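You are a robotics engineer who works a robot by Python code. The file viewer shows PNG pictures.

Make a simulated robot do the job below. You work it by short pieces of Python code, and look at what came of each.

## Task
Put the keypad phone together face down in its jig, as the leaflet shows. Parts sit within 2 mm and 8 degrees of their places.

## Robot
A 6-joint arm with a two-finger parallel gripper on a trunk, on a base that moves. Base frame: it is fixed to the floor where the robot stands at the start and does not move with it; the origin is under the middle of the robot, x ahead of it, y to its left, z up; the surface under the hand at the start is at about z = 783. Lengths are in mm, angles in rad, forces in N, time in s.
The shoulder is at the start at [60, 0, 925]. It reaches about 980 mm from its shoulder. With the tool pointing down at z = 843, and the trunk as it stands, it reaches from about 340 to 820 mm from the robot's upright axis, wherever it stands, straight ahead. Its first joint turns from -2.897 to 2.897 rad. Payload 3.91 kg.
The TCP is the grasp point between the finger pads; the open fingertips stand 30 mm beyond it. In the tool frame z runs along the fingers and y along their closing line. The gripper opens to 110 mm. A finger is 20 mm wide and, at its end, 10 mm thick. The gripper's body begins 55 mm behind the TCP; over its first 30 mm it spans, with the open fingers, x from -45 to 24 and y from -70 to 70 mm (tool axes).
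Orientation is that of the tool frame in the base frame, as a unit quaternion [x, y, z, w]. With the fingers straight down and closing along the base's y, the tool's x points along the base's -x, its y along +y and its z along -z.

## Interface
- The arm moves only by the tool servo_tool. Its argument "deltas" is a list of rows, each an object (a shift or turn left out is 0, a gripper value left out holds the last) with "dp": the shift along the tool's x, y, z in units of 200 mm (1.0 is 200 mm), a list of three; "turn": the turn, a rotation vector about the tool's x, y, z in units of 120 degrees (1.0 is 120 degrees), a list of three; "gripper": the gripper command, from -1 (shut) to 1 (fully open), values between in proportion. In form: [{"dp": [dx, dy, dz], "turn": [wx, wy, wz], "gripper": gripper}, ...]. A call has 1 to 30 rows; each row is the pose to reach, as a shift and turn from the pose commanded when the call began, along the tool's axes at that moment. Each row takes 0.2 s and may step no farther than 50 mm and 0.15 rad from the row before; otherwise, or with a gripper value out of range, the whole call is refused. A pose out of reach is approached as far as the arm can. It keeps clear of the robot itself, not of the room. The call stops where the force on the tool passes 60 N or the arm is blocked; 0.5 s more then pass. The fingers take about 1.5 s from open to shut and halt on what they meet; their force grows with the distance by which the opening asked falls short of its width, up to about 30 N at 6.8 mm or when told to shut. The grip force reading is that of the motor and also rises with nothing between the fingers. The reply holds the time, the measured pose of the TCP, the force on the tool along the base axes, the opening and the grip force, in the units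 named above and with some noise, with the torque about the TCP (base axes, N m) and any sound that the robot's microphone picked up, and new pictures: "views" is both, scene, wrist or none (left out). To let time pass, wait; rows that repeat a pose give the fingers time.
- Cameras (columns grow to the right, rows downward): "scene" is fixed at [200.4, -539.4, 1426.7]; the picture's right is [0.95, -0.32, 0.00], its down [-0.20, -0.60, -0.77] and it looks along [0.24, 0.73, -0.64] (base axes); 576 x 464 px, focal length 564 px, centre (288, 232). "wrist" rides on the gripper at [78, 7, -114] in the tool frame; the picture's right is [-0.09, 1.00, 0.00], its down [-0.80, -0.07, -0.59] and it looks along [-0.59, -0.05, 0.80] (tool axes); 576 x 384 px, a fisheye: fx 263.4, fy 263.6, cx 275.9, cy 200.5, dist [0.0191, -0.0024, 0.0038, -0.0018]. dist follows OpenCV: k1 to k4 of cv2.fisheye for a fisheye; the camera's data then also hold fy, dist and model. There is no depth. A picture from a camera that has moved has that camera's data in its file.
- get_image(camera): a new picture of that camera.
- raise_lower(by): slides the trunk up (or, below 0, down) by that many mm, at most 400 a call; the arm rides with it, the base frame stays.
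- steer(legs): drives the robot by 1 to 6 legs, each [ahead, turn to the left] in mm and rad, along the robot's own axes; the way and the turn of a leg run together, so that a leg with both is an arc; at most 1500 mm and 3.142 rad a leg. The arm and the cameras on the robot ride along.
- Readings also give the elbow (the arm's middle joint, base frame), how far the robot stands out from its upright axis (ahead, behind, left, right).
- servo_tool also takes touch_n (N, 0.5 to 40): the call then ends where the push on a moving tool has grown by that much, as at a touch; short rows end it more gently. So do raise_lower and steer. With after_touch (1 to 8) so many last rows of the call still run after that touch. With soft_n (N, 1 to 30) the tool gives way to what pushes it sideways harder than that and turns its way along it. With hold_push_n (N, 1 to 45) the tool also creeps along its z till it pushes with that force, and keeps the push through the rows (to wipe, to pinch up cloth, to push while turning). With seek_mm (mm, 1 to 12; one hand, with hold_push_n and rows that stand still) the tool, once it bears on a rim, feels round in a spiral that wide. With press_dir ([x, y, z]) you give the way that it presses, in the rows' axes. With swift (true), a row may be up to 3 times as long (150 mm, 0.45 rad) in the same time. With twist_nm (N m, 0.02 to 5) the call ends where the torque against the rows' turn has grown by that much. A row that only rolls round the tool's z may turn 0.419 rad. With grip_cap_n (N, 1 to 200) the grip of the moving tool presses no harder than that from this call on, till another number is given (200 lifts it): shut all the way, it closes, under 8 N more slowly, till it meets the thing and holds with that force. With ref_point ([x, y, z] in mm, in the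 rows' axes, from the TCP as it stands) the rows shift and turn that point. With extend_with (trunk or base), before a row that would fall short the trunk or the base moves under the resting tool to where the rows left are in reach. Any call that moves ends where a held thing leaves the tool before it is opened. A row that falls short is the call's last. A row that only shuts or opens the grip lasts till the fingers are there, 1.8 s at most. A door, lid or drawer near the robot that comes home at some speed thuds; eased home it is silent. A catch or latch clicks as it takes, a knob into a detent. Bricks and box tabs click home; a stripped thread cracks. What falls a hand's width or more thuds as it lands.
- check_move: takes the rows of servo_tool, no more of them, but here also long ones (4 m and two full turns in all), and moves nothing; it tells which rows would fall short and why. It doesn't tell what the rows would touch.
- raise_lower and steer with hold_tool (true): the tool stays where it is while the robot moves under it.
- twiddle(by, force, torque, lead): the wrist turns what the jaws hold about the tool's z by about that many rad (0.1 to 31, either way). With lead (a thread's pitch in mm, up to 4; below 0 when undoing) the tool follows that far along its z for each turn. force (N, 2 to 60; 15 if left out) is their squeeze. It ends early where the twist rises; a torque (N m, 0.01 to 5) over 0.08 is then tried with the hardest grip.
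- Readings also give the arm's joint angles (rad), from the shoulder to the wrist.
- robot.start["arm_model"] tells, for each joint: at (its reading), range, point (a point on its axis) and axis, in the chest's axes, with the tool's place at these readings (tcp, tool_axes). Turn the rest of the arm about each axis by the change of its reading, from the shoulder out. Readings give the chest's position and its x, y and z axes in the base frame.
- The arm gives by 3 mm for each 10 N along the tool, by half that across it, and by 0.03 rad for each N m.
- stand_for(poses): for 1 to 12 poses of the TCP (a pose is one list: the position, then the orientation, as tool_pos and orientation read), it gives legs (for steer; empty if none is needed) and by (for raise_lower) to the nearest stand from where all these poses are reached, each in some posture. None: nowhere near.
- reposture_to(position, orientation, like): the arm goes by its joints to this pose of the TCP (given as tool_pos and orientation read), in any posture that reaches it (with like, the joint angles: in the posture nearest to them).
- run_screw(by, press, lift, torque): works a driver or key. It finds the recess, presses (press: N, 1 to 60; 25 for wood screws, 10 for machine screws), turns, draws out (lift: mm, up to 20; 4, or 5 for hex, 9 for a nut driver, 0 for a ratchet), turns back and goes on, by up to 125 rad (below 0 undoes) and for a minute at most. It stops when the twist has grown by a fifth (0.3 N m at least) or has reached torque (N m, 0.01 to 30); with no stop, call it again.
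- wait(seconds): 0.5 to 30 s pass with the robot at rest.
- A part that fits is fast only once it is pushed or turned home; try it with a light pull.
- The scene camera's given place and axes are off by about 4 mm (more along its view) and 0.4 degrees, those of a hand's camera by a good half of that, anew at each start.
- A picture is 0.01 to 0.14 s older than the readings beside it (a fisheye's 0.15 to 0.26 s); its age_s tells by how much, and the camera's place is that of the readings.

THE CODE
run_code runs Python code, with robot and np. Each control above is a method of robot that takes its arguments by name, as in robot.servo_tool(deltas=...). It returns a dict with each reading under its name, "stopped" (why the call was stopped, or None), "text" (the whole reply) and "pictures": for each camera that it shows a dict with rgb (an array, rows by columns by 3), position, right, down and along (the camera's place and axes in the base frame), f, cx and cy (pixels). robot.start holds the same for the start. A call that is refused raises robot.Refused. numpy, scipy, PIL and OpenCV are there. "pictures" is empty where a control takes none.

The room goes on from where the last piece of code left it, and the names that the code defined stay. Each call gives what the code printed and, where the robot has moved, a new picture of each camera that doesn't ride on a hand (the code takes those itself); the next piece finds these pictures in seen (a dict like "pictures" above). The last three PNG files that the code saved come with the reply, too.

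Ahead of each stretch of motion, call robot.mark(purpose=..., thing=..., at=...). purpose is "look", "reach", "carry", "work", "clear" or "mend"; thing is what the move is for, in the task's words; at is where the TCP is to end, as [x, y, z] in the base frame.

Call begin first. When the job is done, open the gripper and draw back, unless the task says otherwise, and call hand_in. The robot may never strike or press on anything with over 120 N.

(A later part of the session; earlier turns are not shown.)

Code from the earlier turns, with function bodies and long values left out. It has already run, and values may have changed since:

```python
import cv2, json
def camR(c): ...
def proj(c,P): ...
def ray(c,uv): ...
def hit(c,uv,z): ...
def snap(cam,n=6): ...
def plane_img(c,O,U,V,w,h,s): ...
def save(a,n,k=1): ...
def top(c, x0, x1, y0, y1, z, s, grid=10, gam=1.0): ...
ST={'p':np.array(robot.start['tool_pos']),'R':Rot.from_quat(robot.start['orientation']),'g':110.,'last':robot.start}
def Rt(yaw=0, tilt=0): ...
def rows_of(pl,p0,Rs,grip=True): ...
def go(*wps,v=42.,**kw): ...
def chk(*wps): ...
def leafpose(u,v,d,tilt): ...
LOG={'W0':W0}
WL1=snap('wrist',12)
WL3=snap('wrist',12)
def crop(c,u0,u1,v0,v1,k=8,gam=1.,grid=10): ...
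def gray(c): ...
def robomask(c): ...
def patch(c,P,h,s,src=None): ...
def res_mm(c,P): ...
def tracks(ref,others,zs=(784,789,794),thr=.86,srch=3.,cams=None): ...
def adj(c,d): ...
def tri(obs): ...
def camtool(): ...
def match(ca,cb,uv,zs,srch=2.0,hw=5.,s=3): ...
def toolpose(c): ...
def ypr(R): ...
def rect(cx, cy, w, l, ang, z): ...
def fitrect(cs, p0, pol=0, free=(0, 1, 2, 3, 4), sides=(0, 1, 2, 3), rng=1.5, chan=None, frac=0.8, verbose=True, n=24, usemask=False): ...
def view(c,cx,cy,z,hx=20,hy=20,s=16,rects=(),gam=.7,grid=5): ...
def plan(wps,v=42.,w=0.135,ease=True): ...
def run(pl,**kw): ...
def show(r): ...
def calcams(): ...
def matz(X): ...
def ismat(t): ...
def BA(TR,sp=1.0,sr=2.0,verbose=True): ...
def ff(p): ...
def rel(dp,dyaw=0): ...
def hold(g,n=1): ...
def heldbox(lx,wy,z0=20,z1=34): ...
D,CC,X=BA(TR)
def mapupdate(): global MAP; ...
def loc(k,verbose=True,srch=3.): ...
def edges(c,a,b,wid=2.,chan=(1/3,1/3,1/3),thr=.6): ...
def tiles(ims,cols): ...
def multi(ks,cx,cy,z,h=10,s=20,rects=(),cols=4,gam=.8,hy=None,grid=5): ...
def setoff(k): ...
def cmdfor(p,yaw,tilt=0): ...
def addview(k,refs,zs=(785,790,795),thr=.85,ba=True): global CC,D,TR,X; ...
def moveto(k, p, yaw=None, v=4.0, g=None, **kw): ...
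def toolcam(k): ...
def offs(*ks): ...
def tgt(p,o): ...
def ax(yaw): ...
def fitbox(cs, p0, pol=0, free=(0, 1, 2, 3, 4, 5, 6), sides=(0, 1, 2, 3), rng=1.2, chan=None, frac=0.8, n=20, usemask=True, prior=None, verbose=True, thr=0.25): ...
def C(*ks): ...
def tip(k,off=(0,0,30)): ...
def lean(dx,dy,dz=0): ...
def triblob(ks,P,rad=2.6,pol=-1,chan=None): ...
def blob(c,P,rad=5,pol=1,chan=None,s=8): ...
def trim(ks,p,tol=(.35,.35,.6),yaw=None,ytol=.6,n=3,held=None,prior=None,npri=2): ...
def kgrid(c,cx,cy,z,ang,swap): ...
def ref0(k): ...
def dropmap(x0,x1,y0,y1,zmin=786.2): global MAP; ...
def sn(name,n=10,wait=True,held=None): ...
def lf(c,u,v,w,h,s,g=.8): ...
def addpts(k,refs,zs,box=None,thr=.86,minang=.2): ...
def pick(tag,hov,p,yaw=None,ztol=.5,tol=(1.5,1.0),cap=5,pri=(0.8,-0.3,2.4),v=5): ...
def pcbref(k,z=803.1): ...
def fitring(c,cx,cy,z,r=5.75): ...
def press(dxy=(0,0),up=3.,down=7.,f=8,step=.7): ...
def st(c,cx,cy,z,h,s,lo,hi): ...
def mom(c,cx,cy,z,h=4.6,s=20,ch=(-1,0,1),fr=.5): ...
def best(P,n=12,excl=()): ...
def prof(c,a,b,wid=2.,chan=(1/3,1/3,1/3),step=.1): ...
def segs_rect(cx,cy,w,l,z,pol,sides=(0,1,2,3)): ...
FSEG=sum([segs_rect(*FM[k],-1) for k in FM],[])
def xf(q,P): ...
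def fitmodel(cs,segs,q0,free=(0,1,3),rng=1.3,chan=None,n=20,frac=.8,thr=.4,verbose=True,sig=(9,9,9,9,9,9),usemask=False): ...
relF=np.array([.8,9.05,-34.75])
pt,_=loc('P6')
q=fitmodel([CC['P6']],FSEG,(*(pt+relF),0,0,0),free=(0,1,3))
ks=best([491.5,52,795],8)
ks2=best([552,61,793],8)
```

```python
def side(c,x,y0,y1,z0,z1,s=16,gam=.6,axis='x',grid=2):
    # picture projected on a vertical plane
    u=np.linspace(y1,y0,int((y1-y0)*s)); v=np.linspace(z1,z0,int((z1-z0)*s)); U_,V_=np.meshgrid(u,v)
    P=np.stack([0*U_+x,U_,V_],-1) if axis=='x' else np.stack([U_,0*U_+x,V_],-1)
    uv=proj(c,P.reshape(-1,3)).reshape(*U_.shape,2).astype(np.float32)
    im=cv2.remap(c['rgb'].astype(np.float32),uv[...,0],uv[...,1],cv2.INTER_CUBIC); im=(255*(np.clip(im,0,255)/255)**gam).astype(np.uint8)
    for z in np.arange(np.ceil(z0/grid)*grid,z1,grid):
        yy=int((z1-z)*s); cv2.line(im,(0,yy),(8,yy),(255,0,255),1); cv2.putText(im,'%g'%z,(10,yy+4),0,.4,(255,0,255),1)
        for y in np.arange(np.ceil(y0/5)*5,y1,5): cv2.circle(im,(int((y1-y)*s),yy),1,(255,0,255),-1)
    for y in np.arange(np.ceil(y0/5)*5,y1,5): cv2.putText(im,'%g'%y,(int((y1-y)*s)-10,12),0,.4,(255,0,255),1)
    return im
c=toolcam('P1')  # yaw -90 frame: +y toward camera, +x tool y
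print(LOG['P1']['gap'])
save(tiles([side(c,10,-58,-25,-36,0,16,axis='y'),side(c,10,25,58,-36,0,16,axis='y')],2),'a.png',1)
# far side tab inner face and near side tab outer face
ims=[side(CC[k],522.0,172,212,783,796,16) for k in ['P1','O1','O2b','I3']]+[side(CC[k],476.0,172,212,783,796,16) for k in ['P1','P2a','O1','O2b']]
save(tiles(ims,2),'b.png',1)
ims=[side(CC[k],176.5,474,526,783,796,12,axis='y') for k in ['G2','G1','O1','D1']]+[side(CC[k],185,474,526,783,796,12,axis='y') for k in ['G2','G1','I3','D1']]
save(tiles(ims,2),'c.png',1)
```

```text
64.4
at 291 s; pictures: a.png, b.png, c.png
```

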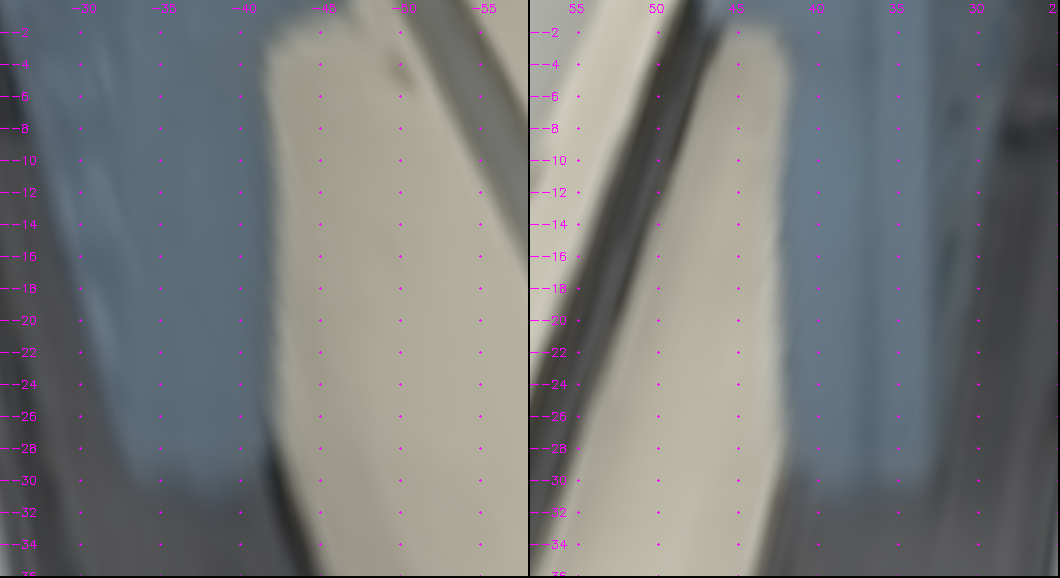

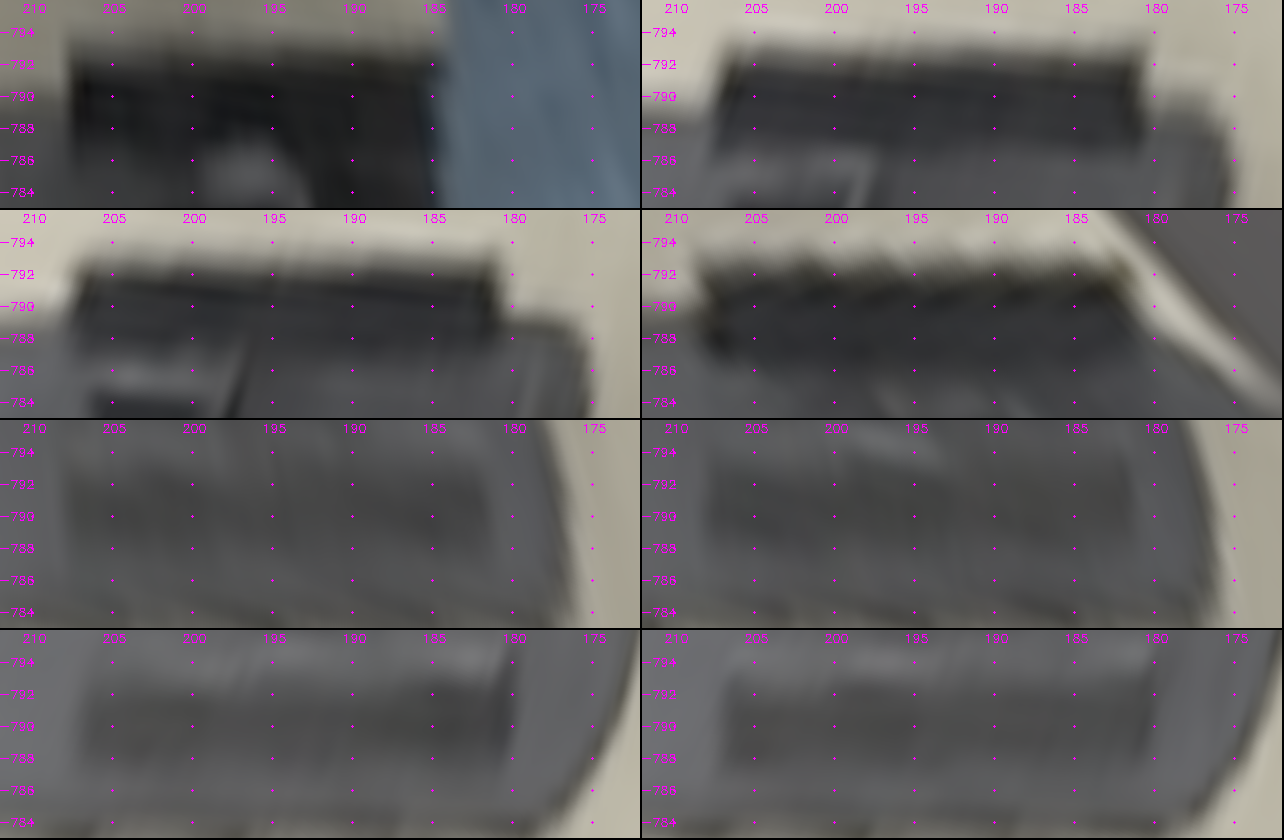

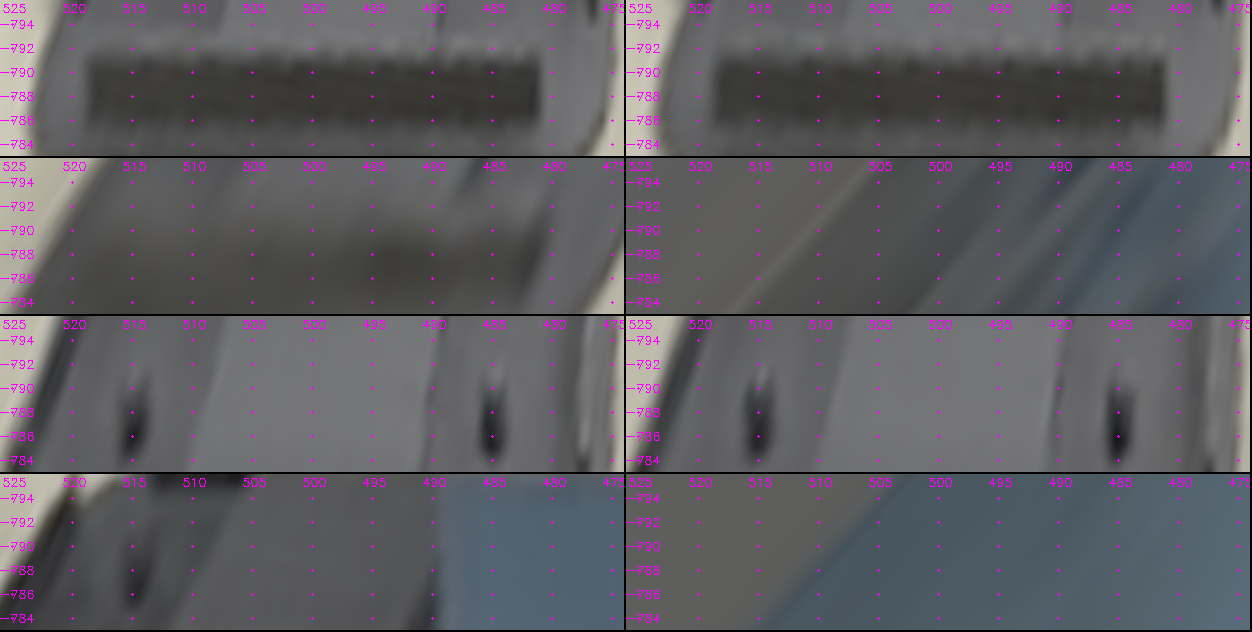

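```python
h1=triblob(['H2','H1','C3','C2','G3'],np.array([538.4,59.6,794.]),2.6,-1); h2=triblob(['H2','H1','C3','C2'],np.array([568.4,62.3,794.]),2.6,-1); print(h1,h2,np.linalg.norm(h2-h1),np.degrees(np.arctan2(*(h2-h1)[[1,0]])))
pa=fitbox(C('H2','H1','C3','C2'),(553.3,61,40,13,5.2,794.1,1.6),1,chan=(1,0,-1),verbose=True)
save(multi(['H2','C3','G3','S1','W0','F1','E1','B2'],553,61,pa[5],27,10,cols=4,hy=16,rects=[tuple(pa[:6])]),'a.png',1)
```

```text
[538.16832704  59.37556468 794.60210332] [567.79620152  62.40414213 794.50079964] 29.782435934685793 5.836533378581296
box [553.08, 60.84, 39.94, 13.26, 5.84, 794.35, 0.67] {(0, 0): (14, -0.09), (0, 2): (20, -0.09), (0, 3): (20, 0.08), (1, 0): (20, -0.1), (1, 1): (20, -0.22), (1, 2): (20, -0.09), (1, 3): (20, 0.08), (2, 0): (20, 0.1), (2, 1): (20, 0.21), (2, 2): (20, 0.09), (2, 3): (20, -0.19), (3, 0): (20, 0.0), (3, 1): (20, 0.1), (3, 2): (20, 0.09), (3, 3): (20, -0.15)}
at 291 s; pictures: a.png
```

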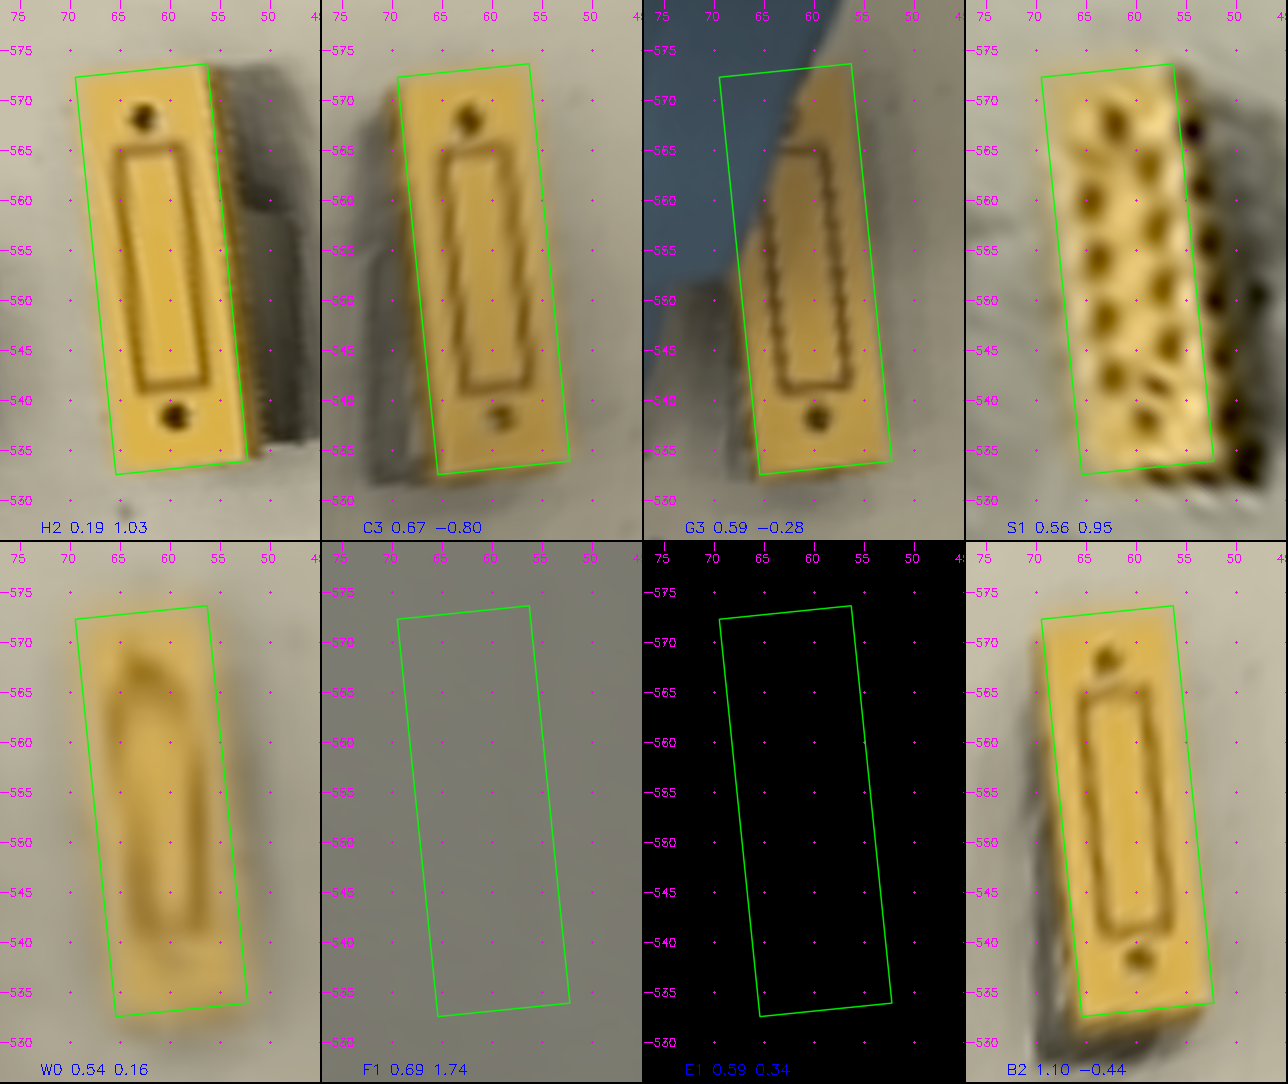

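```python
dropmap(349,401,-6,111,zmin=796)
robot.mark(purpose="clear",thing="mid frame",at=[375,44,856])
p=ST['p'].copy()
run([(p,ST['R'],61),(p+[0,0,2],ST['R'],61),(p+[0,0,8],ST['R'],61),(p+[0,0,14],ST['R'],61)],grip_cap_n=200)
sn('P7',12); pt,_=loc('P7')
fitmodel([CC['P7']],FSEG,(375.2,52.8,804.2,0,0,0),free=(0,1,3))
save(view(CC['P7'],375,52.7,806,36,64,10,gam=.55,grid=10),'b.png',1)
robot.mark(purpose="reach",thing="antenna",at=[553.05,60.87,823.5])
r=go((ST['p']+[25,2,4],Rt(1),45),([535,59,842],Rt(5.8),22),(tgt([553.05,60.87,832],np.array([.5,-.3,2.6])),Rt(5.8),21,20),grip_cap_n=200)
sn('Q1',12); loc('Q1')
print(blob(CC['Q1'],np.array([538.2,59.4,794.5]),2.6,-1).round(2),blob(CC['Q1'],np.array([567.9,62.4,794.5]),2.6,-1).round(2))
fitmodel(C('P7','Q1'),FSEG,(375.2,52.8,804.2,0,0,0),free=(0,1,2,3),verbose=2)
save(multi(['Q1'],553,61,794.5,27,14,cols=1,hy=22,rects=[tuple(pa[:6])]),'a.png',1)
```

```text
dropped 19
t 293.1 pos [374.2, 43.4, 850.0] ypr [-0.11, 0.0, 0.0] cmd [373.5  44.  849.7] F [0.1, 0.6, 0.5] T [0.02, 0.0, 0.0] gap 60.9 gf 0.1
  mean F [0.52, -0.28, 0.1] pos [374.2, 43.4, 849.7] gap 60.9 gf 0.0 []
P7 n 31 med 0.11 d [-0.6 -0.6 -0.7  0.9 -0.5 -0.3] TRUE [375.06  43.5  851.93] [0.06 0.01 0.03] read [374.2  43.4 849.7] cmd [373.5   43.97 849.7 ]
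model [375.03, 53.02, 804.2, 0.42, 0.0, 0.0] 
t 295.8 pos [554.0, 61.1, 830.3] ypr [5.73, 0.12, -0.11] cmd [552.6  61.2 829.4] F [0.2, 0.6, 0.0] T [0.0, -0.01, 0.0] gap 21.0 gf 0.1
  mean F [-0.15, -0.25, 0.1] pos [554.1, 61.2, 830.2] gap 21.0 gf 0.0 []
Q1 n 40 med 0.24 d [ 1.9 -0.6  1.5  0.7  0.1 -0.7] TRUE [554.01  61.23 832.94] [ 5.76  0.15 -0.07] read [554.1  61.2 830.2] cmd [552.55  61.17 829.4 ]
[538.78  59.63 794.5 ] [567.5   62.58 794.5 ]
model [375.27, 53.0, 803.65, 0.44, 0.0, 0.0] [(0, 20, -0.1), (1, 20, -0.0), (2, 20, 0.1), (3, 20, -0.2), (4, 20, 0.1), (5, 20, 0.0), (6, 20, -0.1), (7, 20, 0.4), (8, 20, 0.0), (9, 20, 0.05), (10, 20, -0.0), (11, 20, -0.01)]
at 296 s; pictures: scene, b.png, a.png
```

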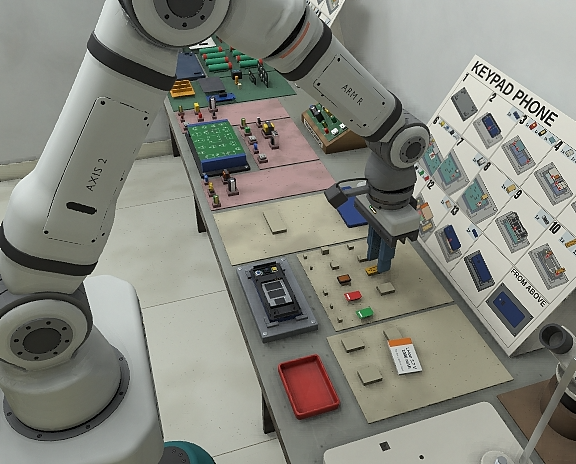

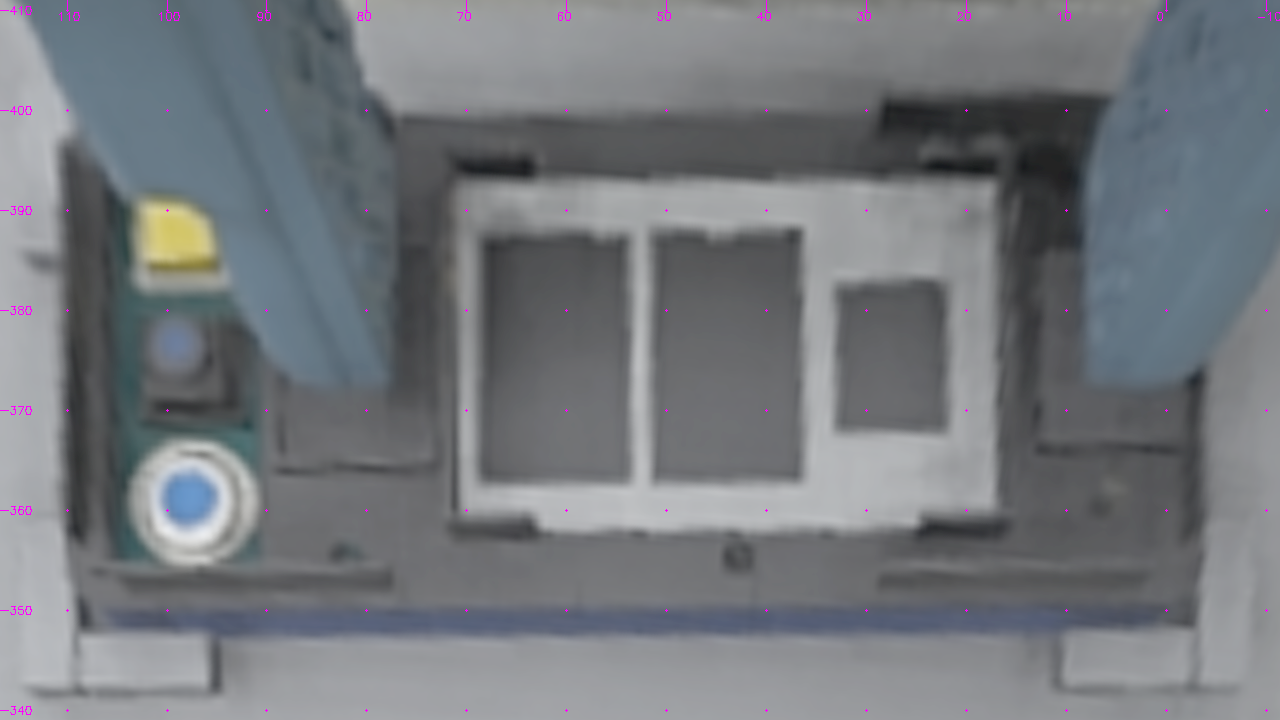

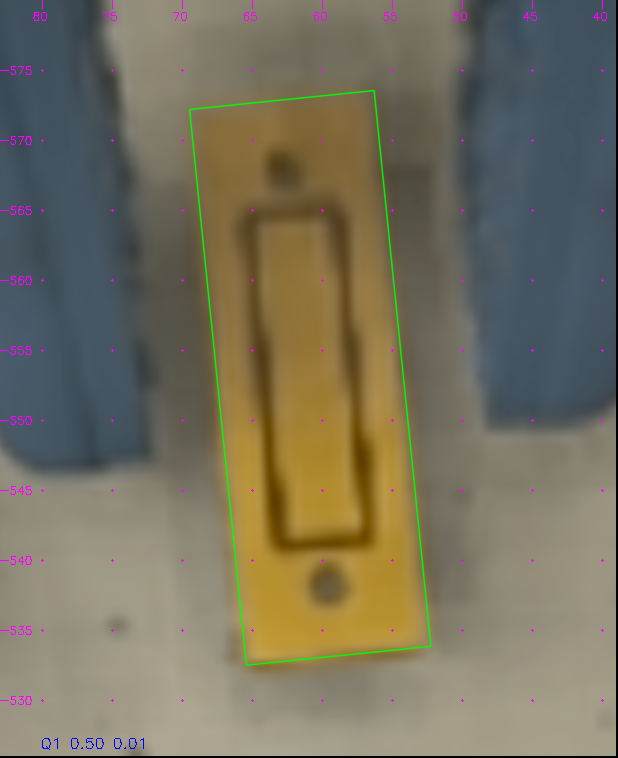

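```python
dropmap(530,576,50,72)
k,(p,R)=pick('Q2','Q1',[553.05,60.87,823.4],ztol=.45,tol=(2,1.0),cap=8,pri=(.6,-.2,2.8))
save(multi([k,'Q2b'],553,61,794.5,27,14,cols=2,hy=16,rects=[tuple(pa[:6])]),'a.png',1)
ASEG=segs_rect(0,0,39.95,13.2,0,1)
for kk in [k,'Q2b']:
    print(blob(CC[kk],np.array([538.2,59.4,794.5]),2.2,-1).round(2),blob(CC[kk],np.array([567.9,62.4,794.5]),2.2,-1).round(2))
    print(edges(CC[kk],(528,58.3,794.5),(578,63.4,794.5),1.,(1,0,0),1.))
```

```text
dropped 5
t 297.0 pos [553.5, 61.9, 820.9] ypr [5.73, 0.24, -0.22] cmd [551.9  60.9 820.1] F [0.3, 0.5, 0.2] T [-0.02, -0.01, 0.0] gap 21.0 gf 0.1
  mean F [-0.26, 0.52, 0.14] pos [553.5, 61.9, 821.3] gap 21.0 gf 0.1 []
Q2a n 35 med 0.3 d [ 0.9  0.  -0.1  0.2  0.3  0.2] TRUE [552.79  61.67 823.37] [ 5.77  0.19 -0.06] read [553.5  61.9 821.3] cmd [551.88  60.89 820.11]
err [ 0.26 -0.8   0.03] Q2a
t 298.8 pos [553.9, 61.5, 820.7] ypr [5.73, 0.24, -0.22] cmd [551.9  60.9 820.1] F [-0.1, -0.2, 0.8] T [0.01, 0.03, 0.0] gap 12.5 gf 9.0
   > mean force: [-0.19, -0.1, -0.22]
  mean F [-0.01, 0.05, 0.44] pos [553.9, 61.5, 820.8] gap 12.5 gf 9.6 []
Q2b n 36 med 0.26 d [ 0.9  0.1 -0.1  0.1  0.2  0.3] TRUE [553.19  61.31 822.95] [ 5.77  0.23 -0.07] read [553.9  61.5 820.8] cmd [551.88  60.89 820.11]
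[538.42  59.63 794.5 ] [567.98  62.59 794.5 ]
[(528.8, -1.6), (533.1, 5.7), (536.9, -4.5), (539.3, 5.7), (540.6, -4.2), (541.9, 4.9), (564.0, -2.4), (565.5, 1.1), (567.0, -2.0), (569.3, 2.3)]
[538.71  59.74 794.5 ] [568.89  62.82 794.5 ]
[(529.5, -1.6), (532.4, -1.2), (533.7, 5.0), (537.4, -5.6), (540.0, 4.6), (541.1, -3.7), (542.7, 5.6), (548.2, -1.2), (564.8, -2.3), (566.3, 1.1), (568.5, -1.6), (570.1, 4.0), (573.9, -1.2)]
at 299 s; pictures: scene, a.png
```

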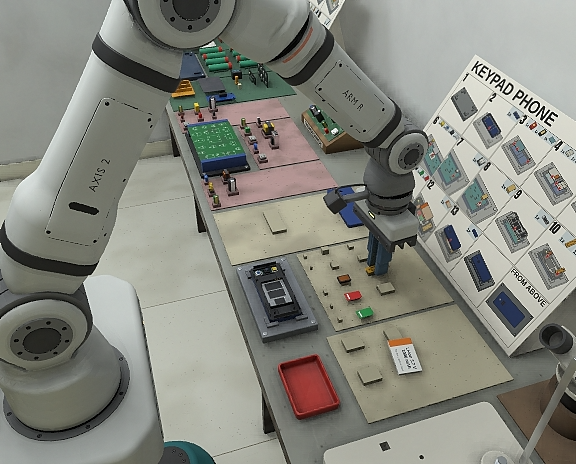

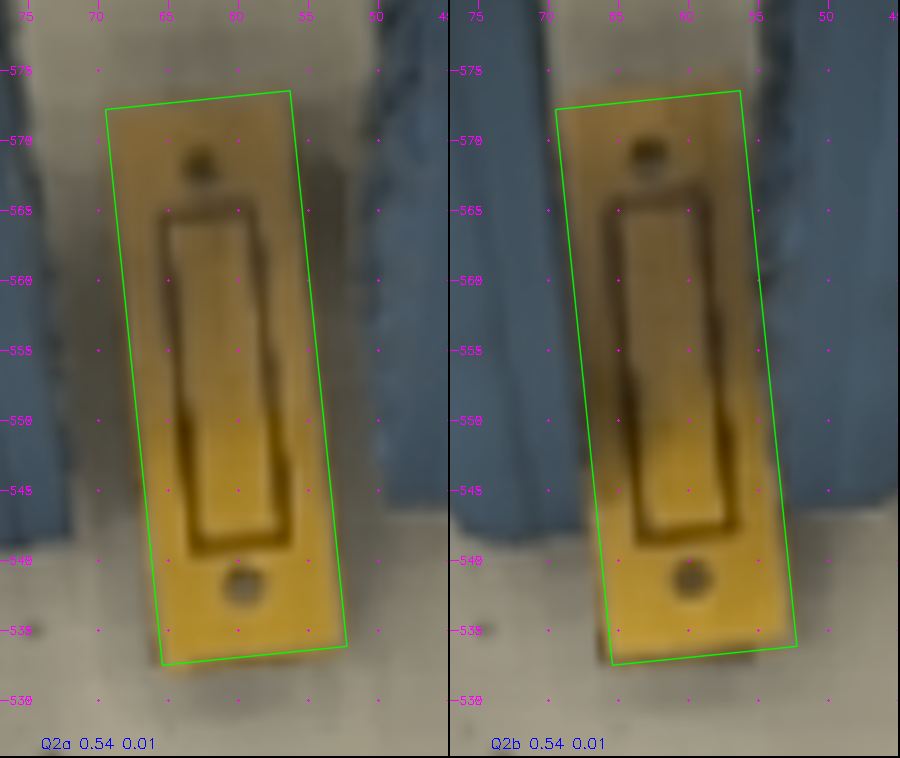

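```python
tp=np.array([374.9,6.4])
robot.mark(purpose="carry",thing="antenna",at=[tp[0],tp[1],841])
p0=ST['p'].copy(); O1=np.array([1.1,-.1,2.6])
r=go((p0+[0,0,6],None,None,8),(p0+[-10,-3,22],None,None,25),(tgt([tp[0]+14,tp[1]+4,853],O1),Rt(0.5),None),(tgt([tp[0],tp[1],849],O1),Rt(0.2),None,12),(tgt([tp[0],tp[1],845],O1),None,None,6))
sn('Q3',12,held=(46,16)); pt,_=loc('Q3')
qf=fitmodel([CC['Q3']],FSEG,(375.2,52.9,803.9,0.2,0,0),free=(0,1,3),usemask=True,verbose=2)
for kk in ['Q2a','Q2b','Q3']:
    c=toolcam(kk); print(kk,[(-a,b) for a,b in edges(c,(0,25,-28.87),(0,-25,-28.87),1.,(1,0,0),1.5)])
save(tiles([st(CC['Q3'],375,6.4,809.5,27,11,10,200),st(CC['Q3'],375,6.4,pt[2]-28.87,27,11,10,200)],2),'a.png',1)
```

```text
t 301.4 pos [374.7, 5.4, 842.7] ypr [0.23, 0.0, -0.11] cmd [373.8   6.5 842.4] F [0.0, 0.4, -0.3] T [0.01, -0.04, -0.04] gap 12.5 gf 9.1
  mean F [0.2, -0.07, -0.43] pos [375.1, 5.5, 843.1] gap 12.5 gf 9.4 []
Q3 n 35 med 0.2 d [ 0.4  1.4  0.1 -0.2 -2.6 -1.1] TRUE [374.65   5.73 845.25] [ 0.27  0.02 -0.22] read [375.1   5.5 843.1] cmd [373.8   6.5 842.4]
model [375.22, 53.1, 803.9, -0.06, 0.0, 0.0] [(0, 20, 0.1), (1, 20, -0.0), (2, 20, -0.0), (3, 20, 0.0), (4, 20, 0.0), (5, 20, -0.11), (6, 10, 0.05), (7, 10, -0.29), (8, 5, -0.1), (9, 7, -0.01)]
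Q2a [(-24.1, -1.8), (-19.8, 5.6), (-16.0, -4.1), (-13.5, 4.6), (-12.2, -3.7), (-10.9, 4.9), (11.3, -2.6), (14.3, -1.8), (16.5, 2.1)]
Q2b [(-23.6, -1.5), (-19.6, 4.9), (-15.9, -5.9), (-13.0, 4.7), (-12.0, -3.9), (-10.3, 5.5), (12.1, -2.3), (15.8, -1.6), (17.4, 4.1)]
Q3 [(-20.1, 8.2), (-15.5, -8.3), (-13.5, 7.4), (-12.0, -4.3), (-10.3, 5.2), (-5.0, -1.8), (12.1, -1.7), (14.7, -2.0), (17.4, 3.5), (21.3, -2.0)]
at 302 s; pictures: scene, a.png
```

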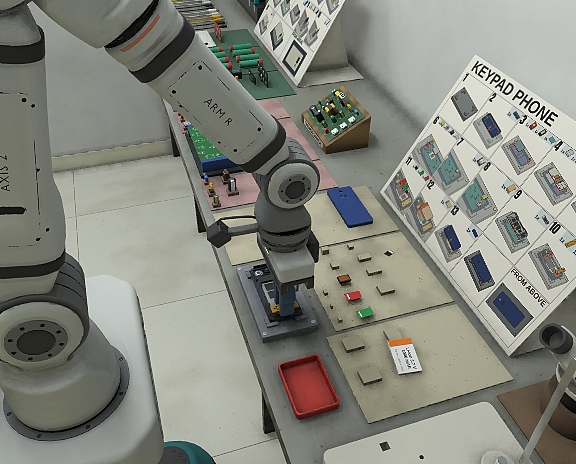

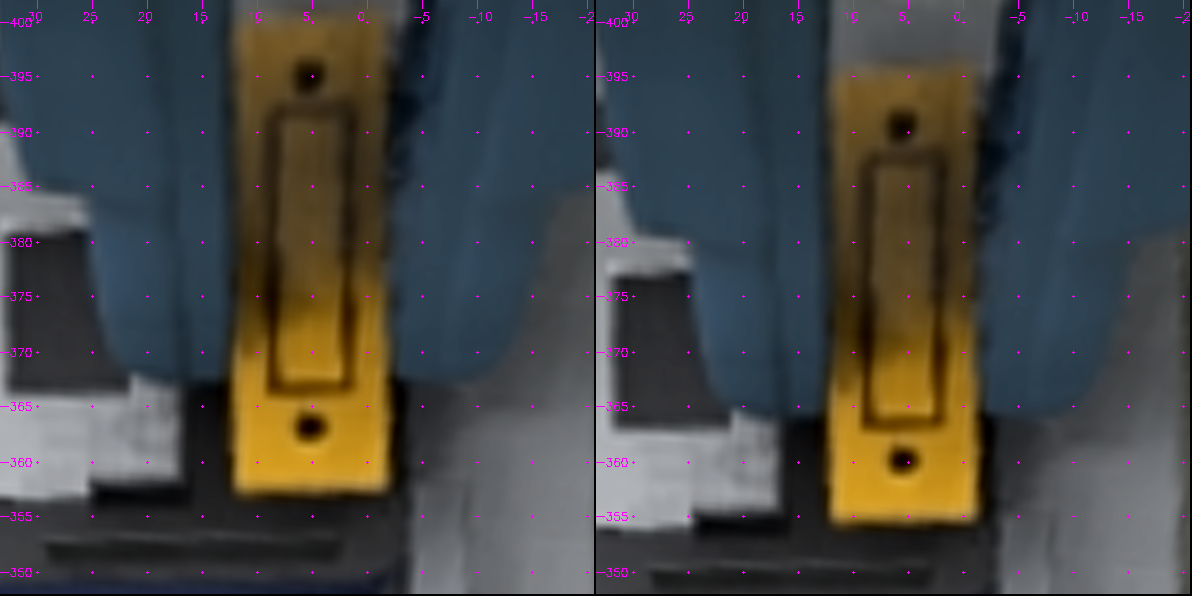

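```python
o=(offs('Q3')+O1)/2; d=tgt([374.85,6.75,841.8],o)-ST['p']; print(d)
r=go((ST['p']+[d[0],d[1],-1.5],None,None,1.5),(ST['p']+d,None,None,1.),touch_n=4)
def antcheck(k):
    pt,_=toolpose(CC[k]); qf=fitmodel([CC[k]],FSEG,(375.2,52.9,803.9,0.2,0,0),free=(0,1),usemask=True,verbose=0)
    a=blob(CC[k],np.array([pt[0]-14.6,pt[1]-.2,pt[2]-28.45]),2.2,-1); b=blob(CC[k],np.array([pt[0]+15.7,pt[1]-.2,pt[2]-28.45]),2.2,-1)
    print('holes',a.round(2),b.round(2),'posts',xf(qf,(-15,-46.5,6)).round(2),xf(qf,(15,-46.5,6)).round(2))
sn('Q4',12,held=(46,16)); pt,_=loc('Q4'); antcheck('Q4')
save(tiles([st(CC['Q4'],375,6.4,809.5,27,11,10,200),st(CC['Q4'],375,6.4,pt[2]-28.45,27,11,10,200)],2),'a.png',1)
```

```text
[ 0.07481237  0.68587179 -3.32696116]
t 303.0 pos [376.1, 6.6, 839.7] ypr [0.34, -0.23, -0.23] cmd [373.9   7.2 839.1] F [0.2, -0.2, 3.2] T [-0.07, 0.0, 0.04] gap 12.5 gf 9.1
  mean F [1.14, -0.09, 2.01] pos [375.6, 6.7, 839.7] gap 12.5 gf 9.0 []
Q4 n 36 med 0.2 d [-0.2  0.4 -0.5  0.9 -2.  -1. ] TRUE [374.94   6.92 841.72] [ 0.3  -0.05 -0.21] read [375.6   6.7 839.7] cmd [373.87   7.19 839.07]
holes [360.35   6.7  813.27] [390.46   6.84 813.27] posts [360.42   6.43 809.9 ] [390.42   6.54 809.9 ]
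at 304 s; pictures: scene, a.png
```

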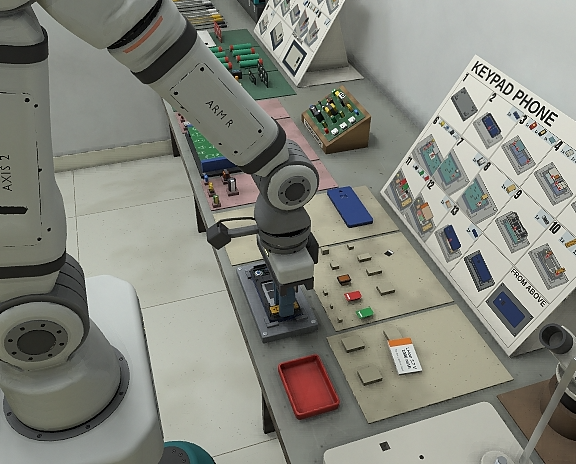

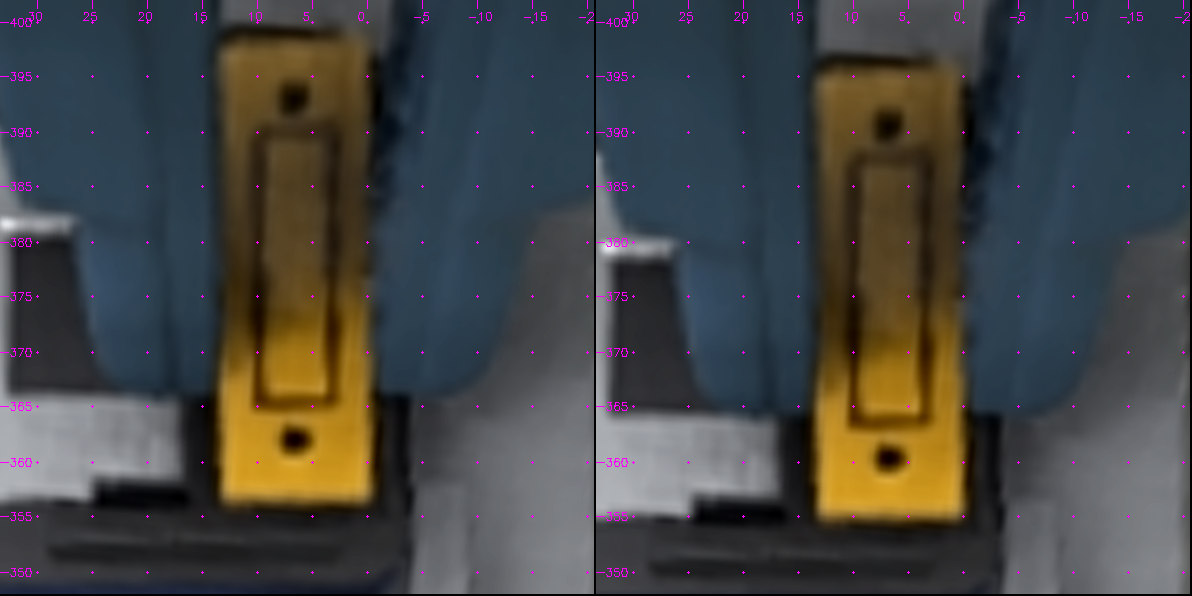

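```python
robot.mark(purpose="clear",thing="antenna",at=[375,6.9,848])
p=ST['p']+[0,0,.3]
run([(p,ST['R'],18),(p+[0,0,1.5],ST['R'],18),(p+[0,0,5],ST['R'],18)],grip_cap_n=200)
sn('Q5',12); pt,_=loc('Q5')
qf=fitmodel([CC['Q5']],FSEG,(375.2,52.9,803.9,0.2,0,0),free=(0,1),usemask=True)
print(edges(CC['Q5'],(350,6.5,808.7),(400,6.5,808.7),1.,(1,0,0),1.5))
save(tiles([st(CC['Q5'],375,6.4,808.7,27,16,10,200)],1),'a.png',1)
```

```text
t 304.7 pos [375.6, 6.5, 845.4] ypr [0.34, -0.11, -0.23] cmd [373.9   7.2 844.4] F [0.3, -0.2, 0.2] T [-0.01, 0.01, 0.04] gap 18.6 gf 0.1
  mean F [0.03, -0.04, -0.32] pos [375.7, 6.5, 845.3] gap 18.6 gf 0.0 []
Q5 n 35 med 0.16 d [ 0.7  0.1  1.2  0.1 -0.6 -0.6] TRUE [375.51   6.84 846.98] [ 0.3  -0.06 -0.24] read [375.7   6.5 845.3] cmd [373.87   7.19 844.37]
model [375.19, 53.08, 803.9, 0.2, 0.0, 0.0] 
[(353.0, 1.6), (354.3, -3.4), (356.2, 8.3), (360.3, -6.4), (362.8, 8.0), (364.1, -3.5), (365.6, 5.5), (388.1, -1.6), (391.1, -1.8), (393.2, 2.7), (396.9, -5.1), (399.7, 2.2)]
at 305 s; pictures: scene, a.png
```

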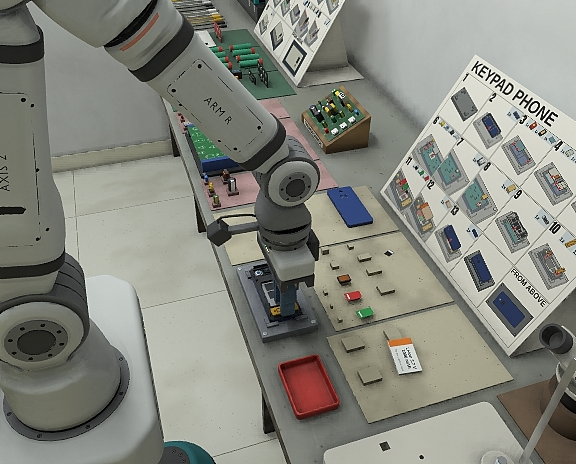

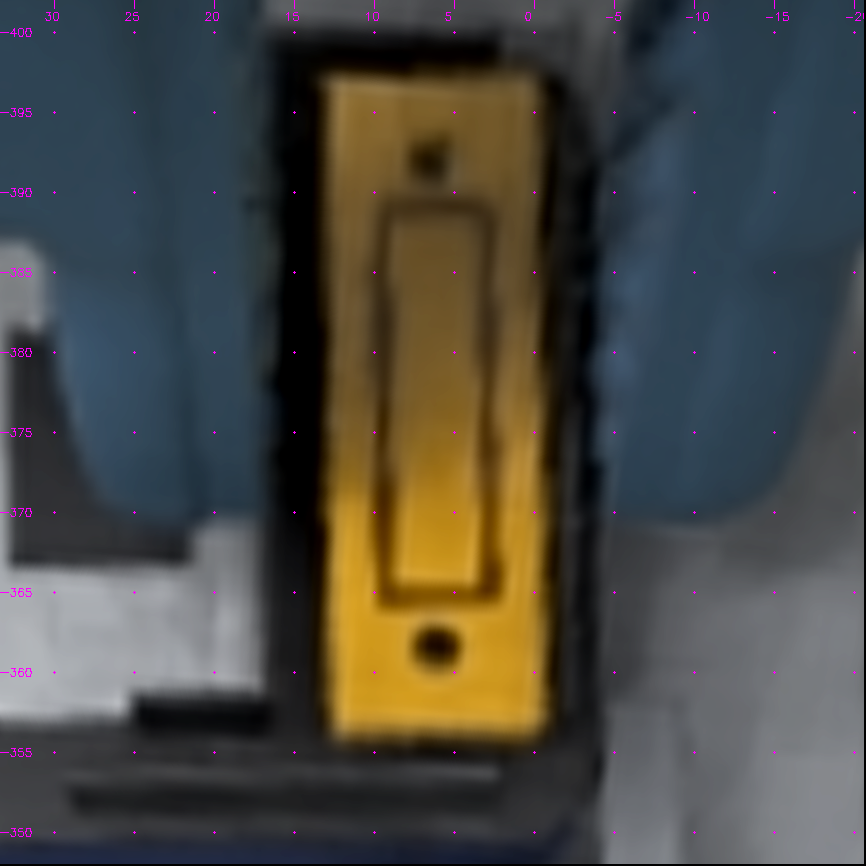

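```python
robot.mark(purpose="work",thing="antenna",at=[375.2,21.3,838.8])
o=offs('Q3','Q4','Q5'); print(o)
r=go((tgt([375.2,21.3,846],o),None,None,8),(tgt([375.2,21.3,843.8],o),None,None,2))
r=go((ST['p']+[0,0,-6.5],None,None,.6),touch_n=3)
sn('Q6',12); pt,_=loc('Q6')
qf=fitmodel([CC['Q6']],FSEG,(375.2,52.9,803.9,0.2,0,0),free=(0,1),usemask=True)
print(edges(CC['Q6'],(350,6.2,pt[2]-30.15),(366,6.2,pt[2]-30.15),1.,(1,0,0),1.5))
save(tiles([st(CC['Q6'],375,6.4,pt[2]-30.15,27,16,10,200)],1),'a.png',1)
```

```text
[ 1.18374361 -0.45927615  2.70366068]
t 306.0 pos [374.7, 21.8, 841.6] ypr [0.34, -0.11, -0.34] cmd [374.   21.8 841.1] F [-0.5, -0.3, -0.6] T [0.02, -0.04, 0.03] gap 18.6 gf 0.0
t 308.2 pos [374.4, 21.2, 837.2] ypr [0.34, -0.11, -0.23] cmd [374.   21.8 837.2] F [0.3, -0.1, 1.3] T [-0.03, 0.0, 0.03] gap 18.6 gf 0.0
   > heard: snap
   > stopped in row 8: the force on the tool changed by as much as was asked; the commanded pose now lies on the row's line, as far along as the tool got
  mean F [-0.33, -0.01, 0.97] pos [374.4, 21.2, 837.2] gap 18.6 gf 0.1 []
Q6 n 37 med 0.16 d [ 0.1  1.1 -0.   0.1 -1.9 -1.7] TRUE [375.14  21.62 839.98] [ 0.28 -0.04 -0.23] read [374.4  21.2 837.2] cmd [374.02  21.76 837.2 ]
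model [375.23, 53.05, 803.9, 0.2, 0.0, 0.0] 
[(355.1, 6.8), (359.0, -6.6), (361.6, 5.2), (362.9, -3.5), (364.1, 4.1), (365.0, -6.7)]
at 309 s; pictures: scene, a.png
```

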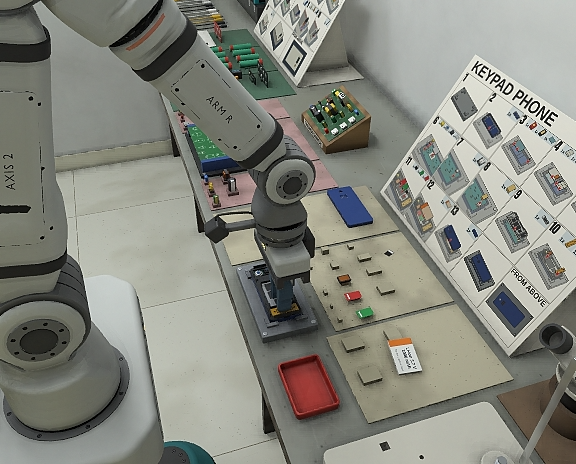

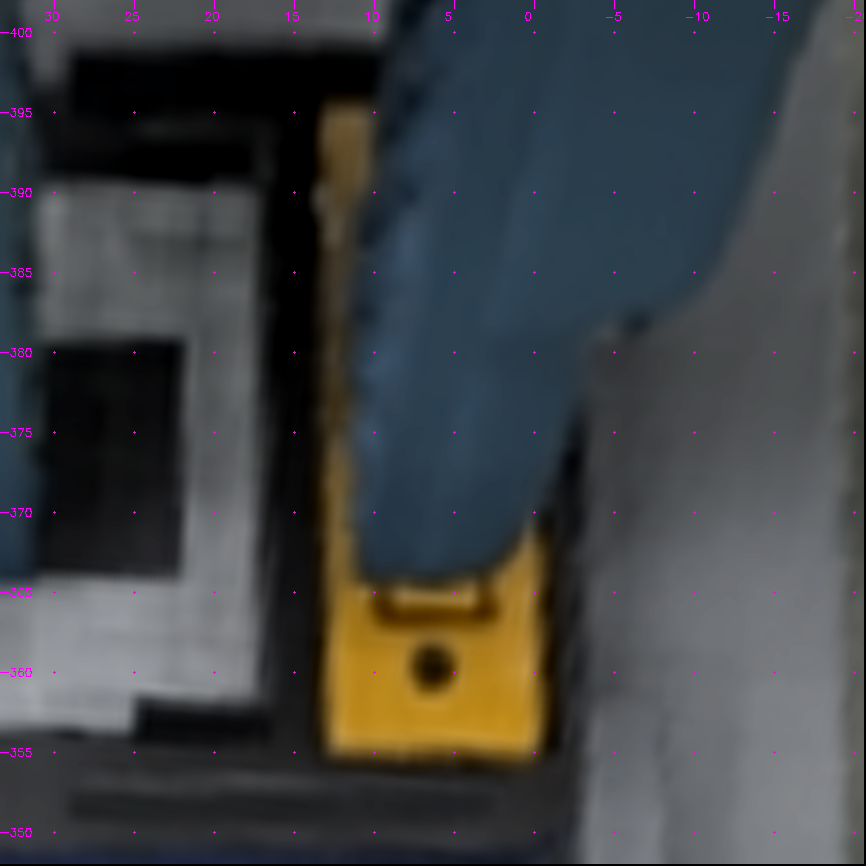

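```python
ps=fitrect(C('G3','G1','M2b','T2','C6','O2b'),(491.5,52.8,16.5,10.4,0,795.3),pol=1,free=(0,1,2,3,4,5),chan=(1,0,-1),rng=1.2)
pb=fitbox(C('G3','G1','T2','C6','O2b'),(491.4,52.8,20,13,0,795.,3),-1,chan=(0,1,0),verbose=False); print(pb.round(2))
robot.mark(purpose="reach",thing="speaker",at=[ps[0],ps[1]+2,823.8])
O9=np.array([.4,-.6,2.4])
r=go((ST['p']+[0,0,12],None,None,15),([400,30,856],Rt(-20),24),([480,52,842],Rt(-85),28),(tgt([ps[0],ps[1]+2,832],O9),Rt(-90),28,20),grip_cap_n=200)
sn('R1',12); loc('R1')
fitrect(C('R1'),ps,pol=1,free=(0,1,4),chan=(1,0,-1),rng=1.2)
ps=fitrect(C('R1','G3','G1','M2b','T2','C6','O2b'),ps,pol=1,free=(0,1,2,3,4,5),chan=(1,0,-1),rng=1.2)
save(multi(['R1'],491.5,52.8,ps[5],20,16,cols=1,hy=16,rects=[tuple(ps)]),'a.png',1)
save(view(CC['R1'],375,52.7,809,36,64,10,gam=.55,grid=10),'b.png',1)
```

```text
rect [491.17  53.14  16.06  10.06   0.25 795.82] n [144, 144, 144, 144] res [-0.0, 0.0, 0.0, 0.0] mad 0.1
[491.24  53.15  19.95  13.85   0.12 795.31   3.18]
t 312.2 pos [491.0, 54.9, 830.5] ypr [-90.0, -0.08, 0.08] cmd [490.8  55.7 829.6] F [0.2, -0.3, -0.1] T [-0.01, 0.0, 0.0] gap 28.3 gf 0.0
  mean F [-0.2, -0.26, -0.15] pos [490.6, 55.2, 830.7] gap 28.3 gf 0.1 []
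R1 n 45 med 0.2 d [-0.  -1.4  0.1  0.2 -0.5 -1.3] TRUE [490.97  55.66 833.06] [-89.91   0.01   0.06] read [490.6  55.2 830.7] cmd [490.77  55.74 829.6 ]
rect [490.96  53.12  16.06  10.06   0.2  795.82] n [24, 24, 24, 24] res [0.05, -0.0, 0.01, 0.0] mad 0.01
rect [491.09  53.2   16.05  10.07   0.23 795.98] n [168, 168, 168, 168] res [-0.0, 0.0, 0.0, -0.0] mad 0.1
at 313 s; pictures: scene, a.png, b.png
```

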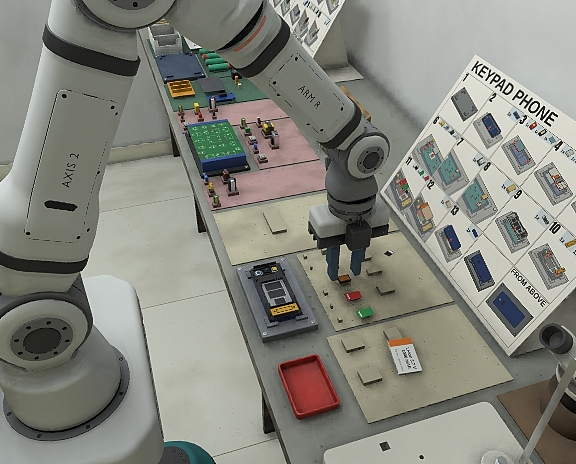

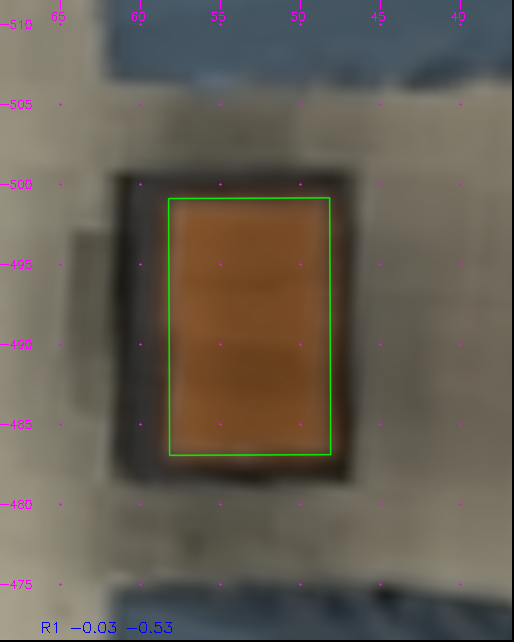

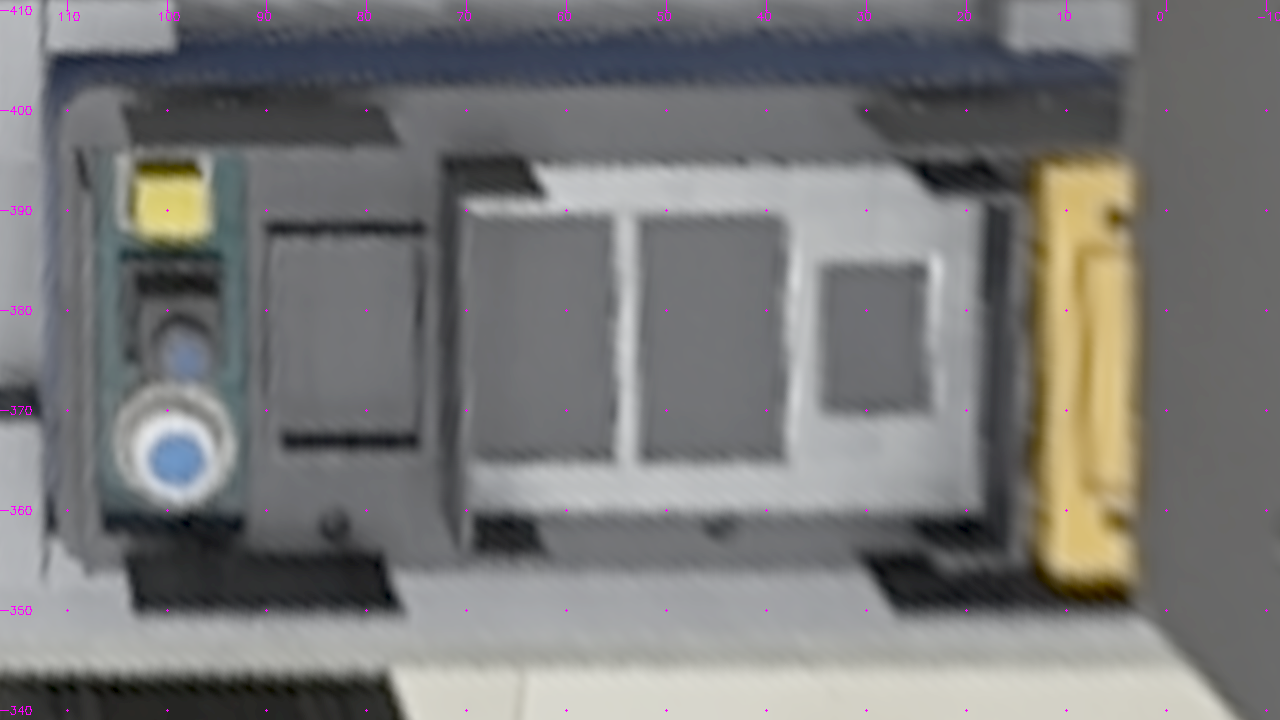

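```python
dropmap(479,503,44,63)
k,(p,R)=pick('R2','R1',[491.1,55.6,823.9],ztol=.6,tol=(1.0,1.0),cap=8,pri=(.4,-.4,2.6))
SSEG=segs_rect(0,0,16.05,10.07,0,1)
for kk in [k,'R2b']:
    q=fitmodel([CC[kk]],SSEG,(491.1,53.2,795.95,0,0,0),free=(0,1,3),chan=(1,0,-1)); print('  rel',(q[:3]-toolpose(CC[kk])[0]).round(2))
    q=fitmodel([CC[kk]],SSEG,(491.1,53.2,795.95,0,0,0),free=(0,1,2,3),chan=(1,0,-1)); print('  rel',(q[:3]-toolpose(CC[kk])[0]).round(2))
save(multi([k,'R2b'],491.5,52.8,ps[5],16,16,cols=2,hy=14,rects=[tuple(ps)]),'a.png',1)
```

```text
dropped 12
t 313.5 pos [491.0, 56.4, 822.3] ypr [-89.84, -0.0, 0.16] cmd [490.8  55.8 820.7] F [0.0, 0.1, 0.0] T [0.0, -0.01, 0.0] gap 28.3 gf 0.0
  mean F [-0.14, 0.12, 0.41] pos [491.1, 56.3, 822.6] gap 28.3 gf 0.1 []
R2a n 41 med 0.23 d [ 0.3 -0.9 -0.4 -0.1  0.6 -1.2] TRUE [491.59  55.55 823.95] [-89.87   0.07   0.08] read [491.1  56.3 822.6] cmd [490.84  55.79 820.72]
err [-0.49  0.05 -0.05] R2a
t 315.1 pos [491.5, 56.4, 822.7] ypr [-89.84, -0.08, 0.08] cmd [490.8  55.8 820.7] F [0.4, 1.0, 0.7] T [0.0, 0.03, 0.02] gap 19.8 gf 7.5
   > mean force: [0.23, -0.16, 0.38]
  mean F [-0.32, 0.37, -0.09] pos [491.5, 56.4, 822.8] gap 19.8 gf 7.4 []
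R2b n 40 med 0.23 d [ 0.2 -0.8 -0.5  0.1  0.8 -1. ] TRUE [491.89  55.6  824.14] [-89.88   0.07   0.08] read [491.5  56.4 822.8] cmd [490.84  55.79 820.72]
model [491.0, 53.23, 795.95, 0.04, 0.0, 0.0] 
  rel [ -0.59  -2.32 -28.  ]
model [491.03, 53.89, 797.15, -0.02, 0.0, 0.0] 
  rel [ -0.56  -1.66 -26.81]
model [491.51, 52.85, 795.95, -1.6, 0.0, 0.0] 
  rel [ -0.38  -2.75 -28.19]
model [491.56, 53.78, 797.63, -1.75, 0.0, 0.0] 
  rel [ -0.33  -1.83 -26.51]
at 316 s; pictures: scene, a.png
```

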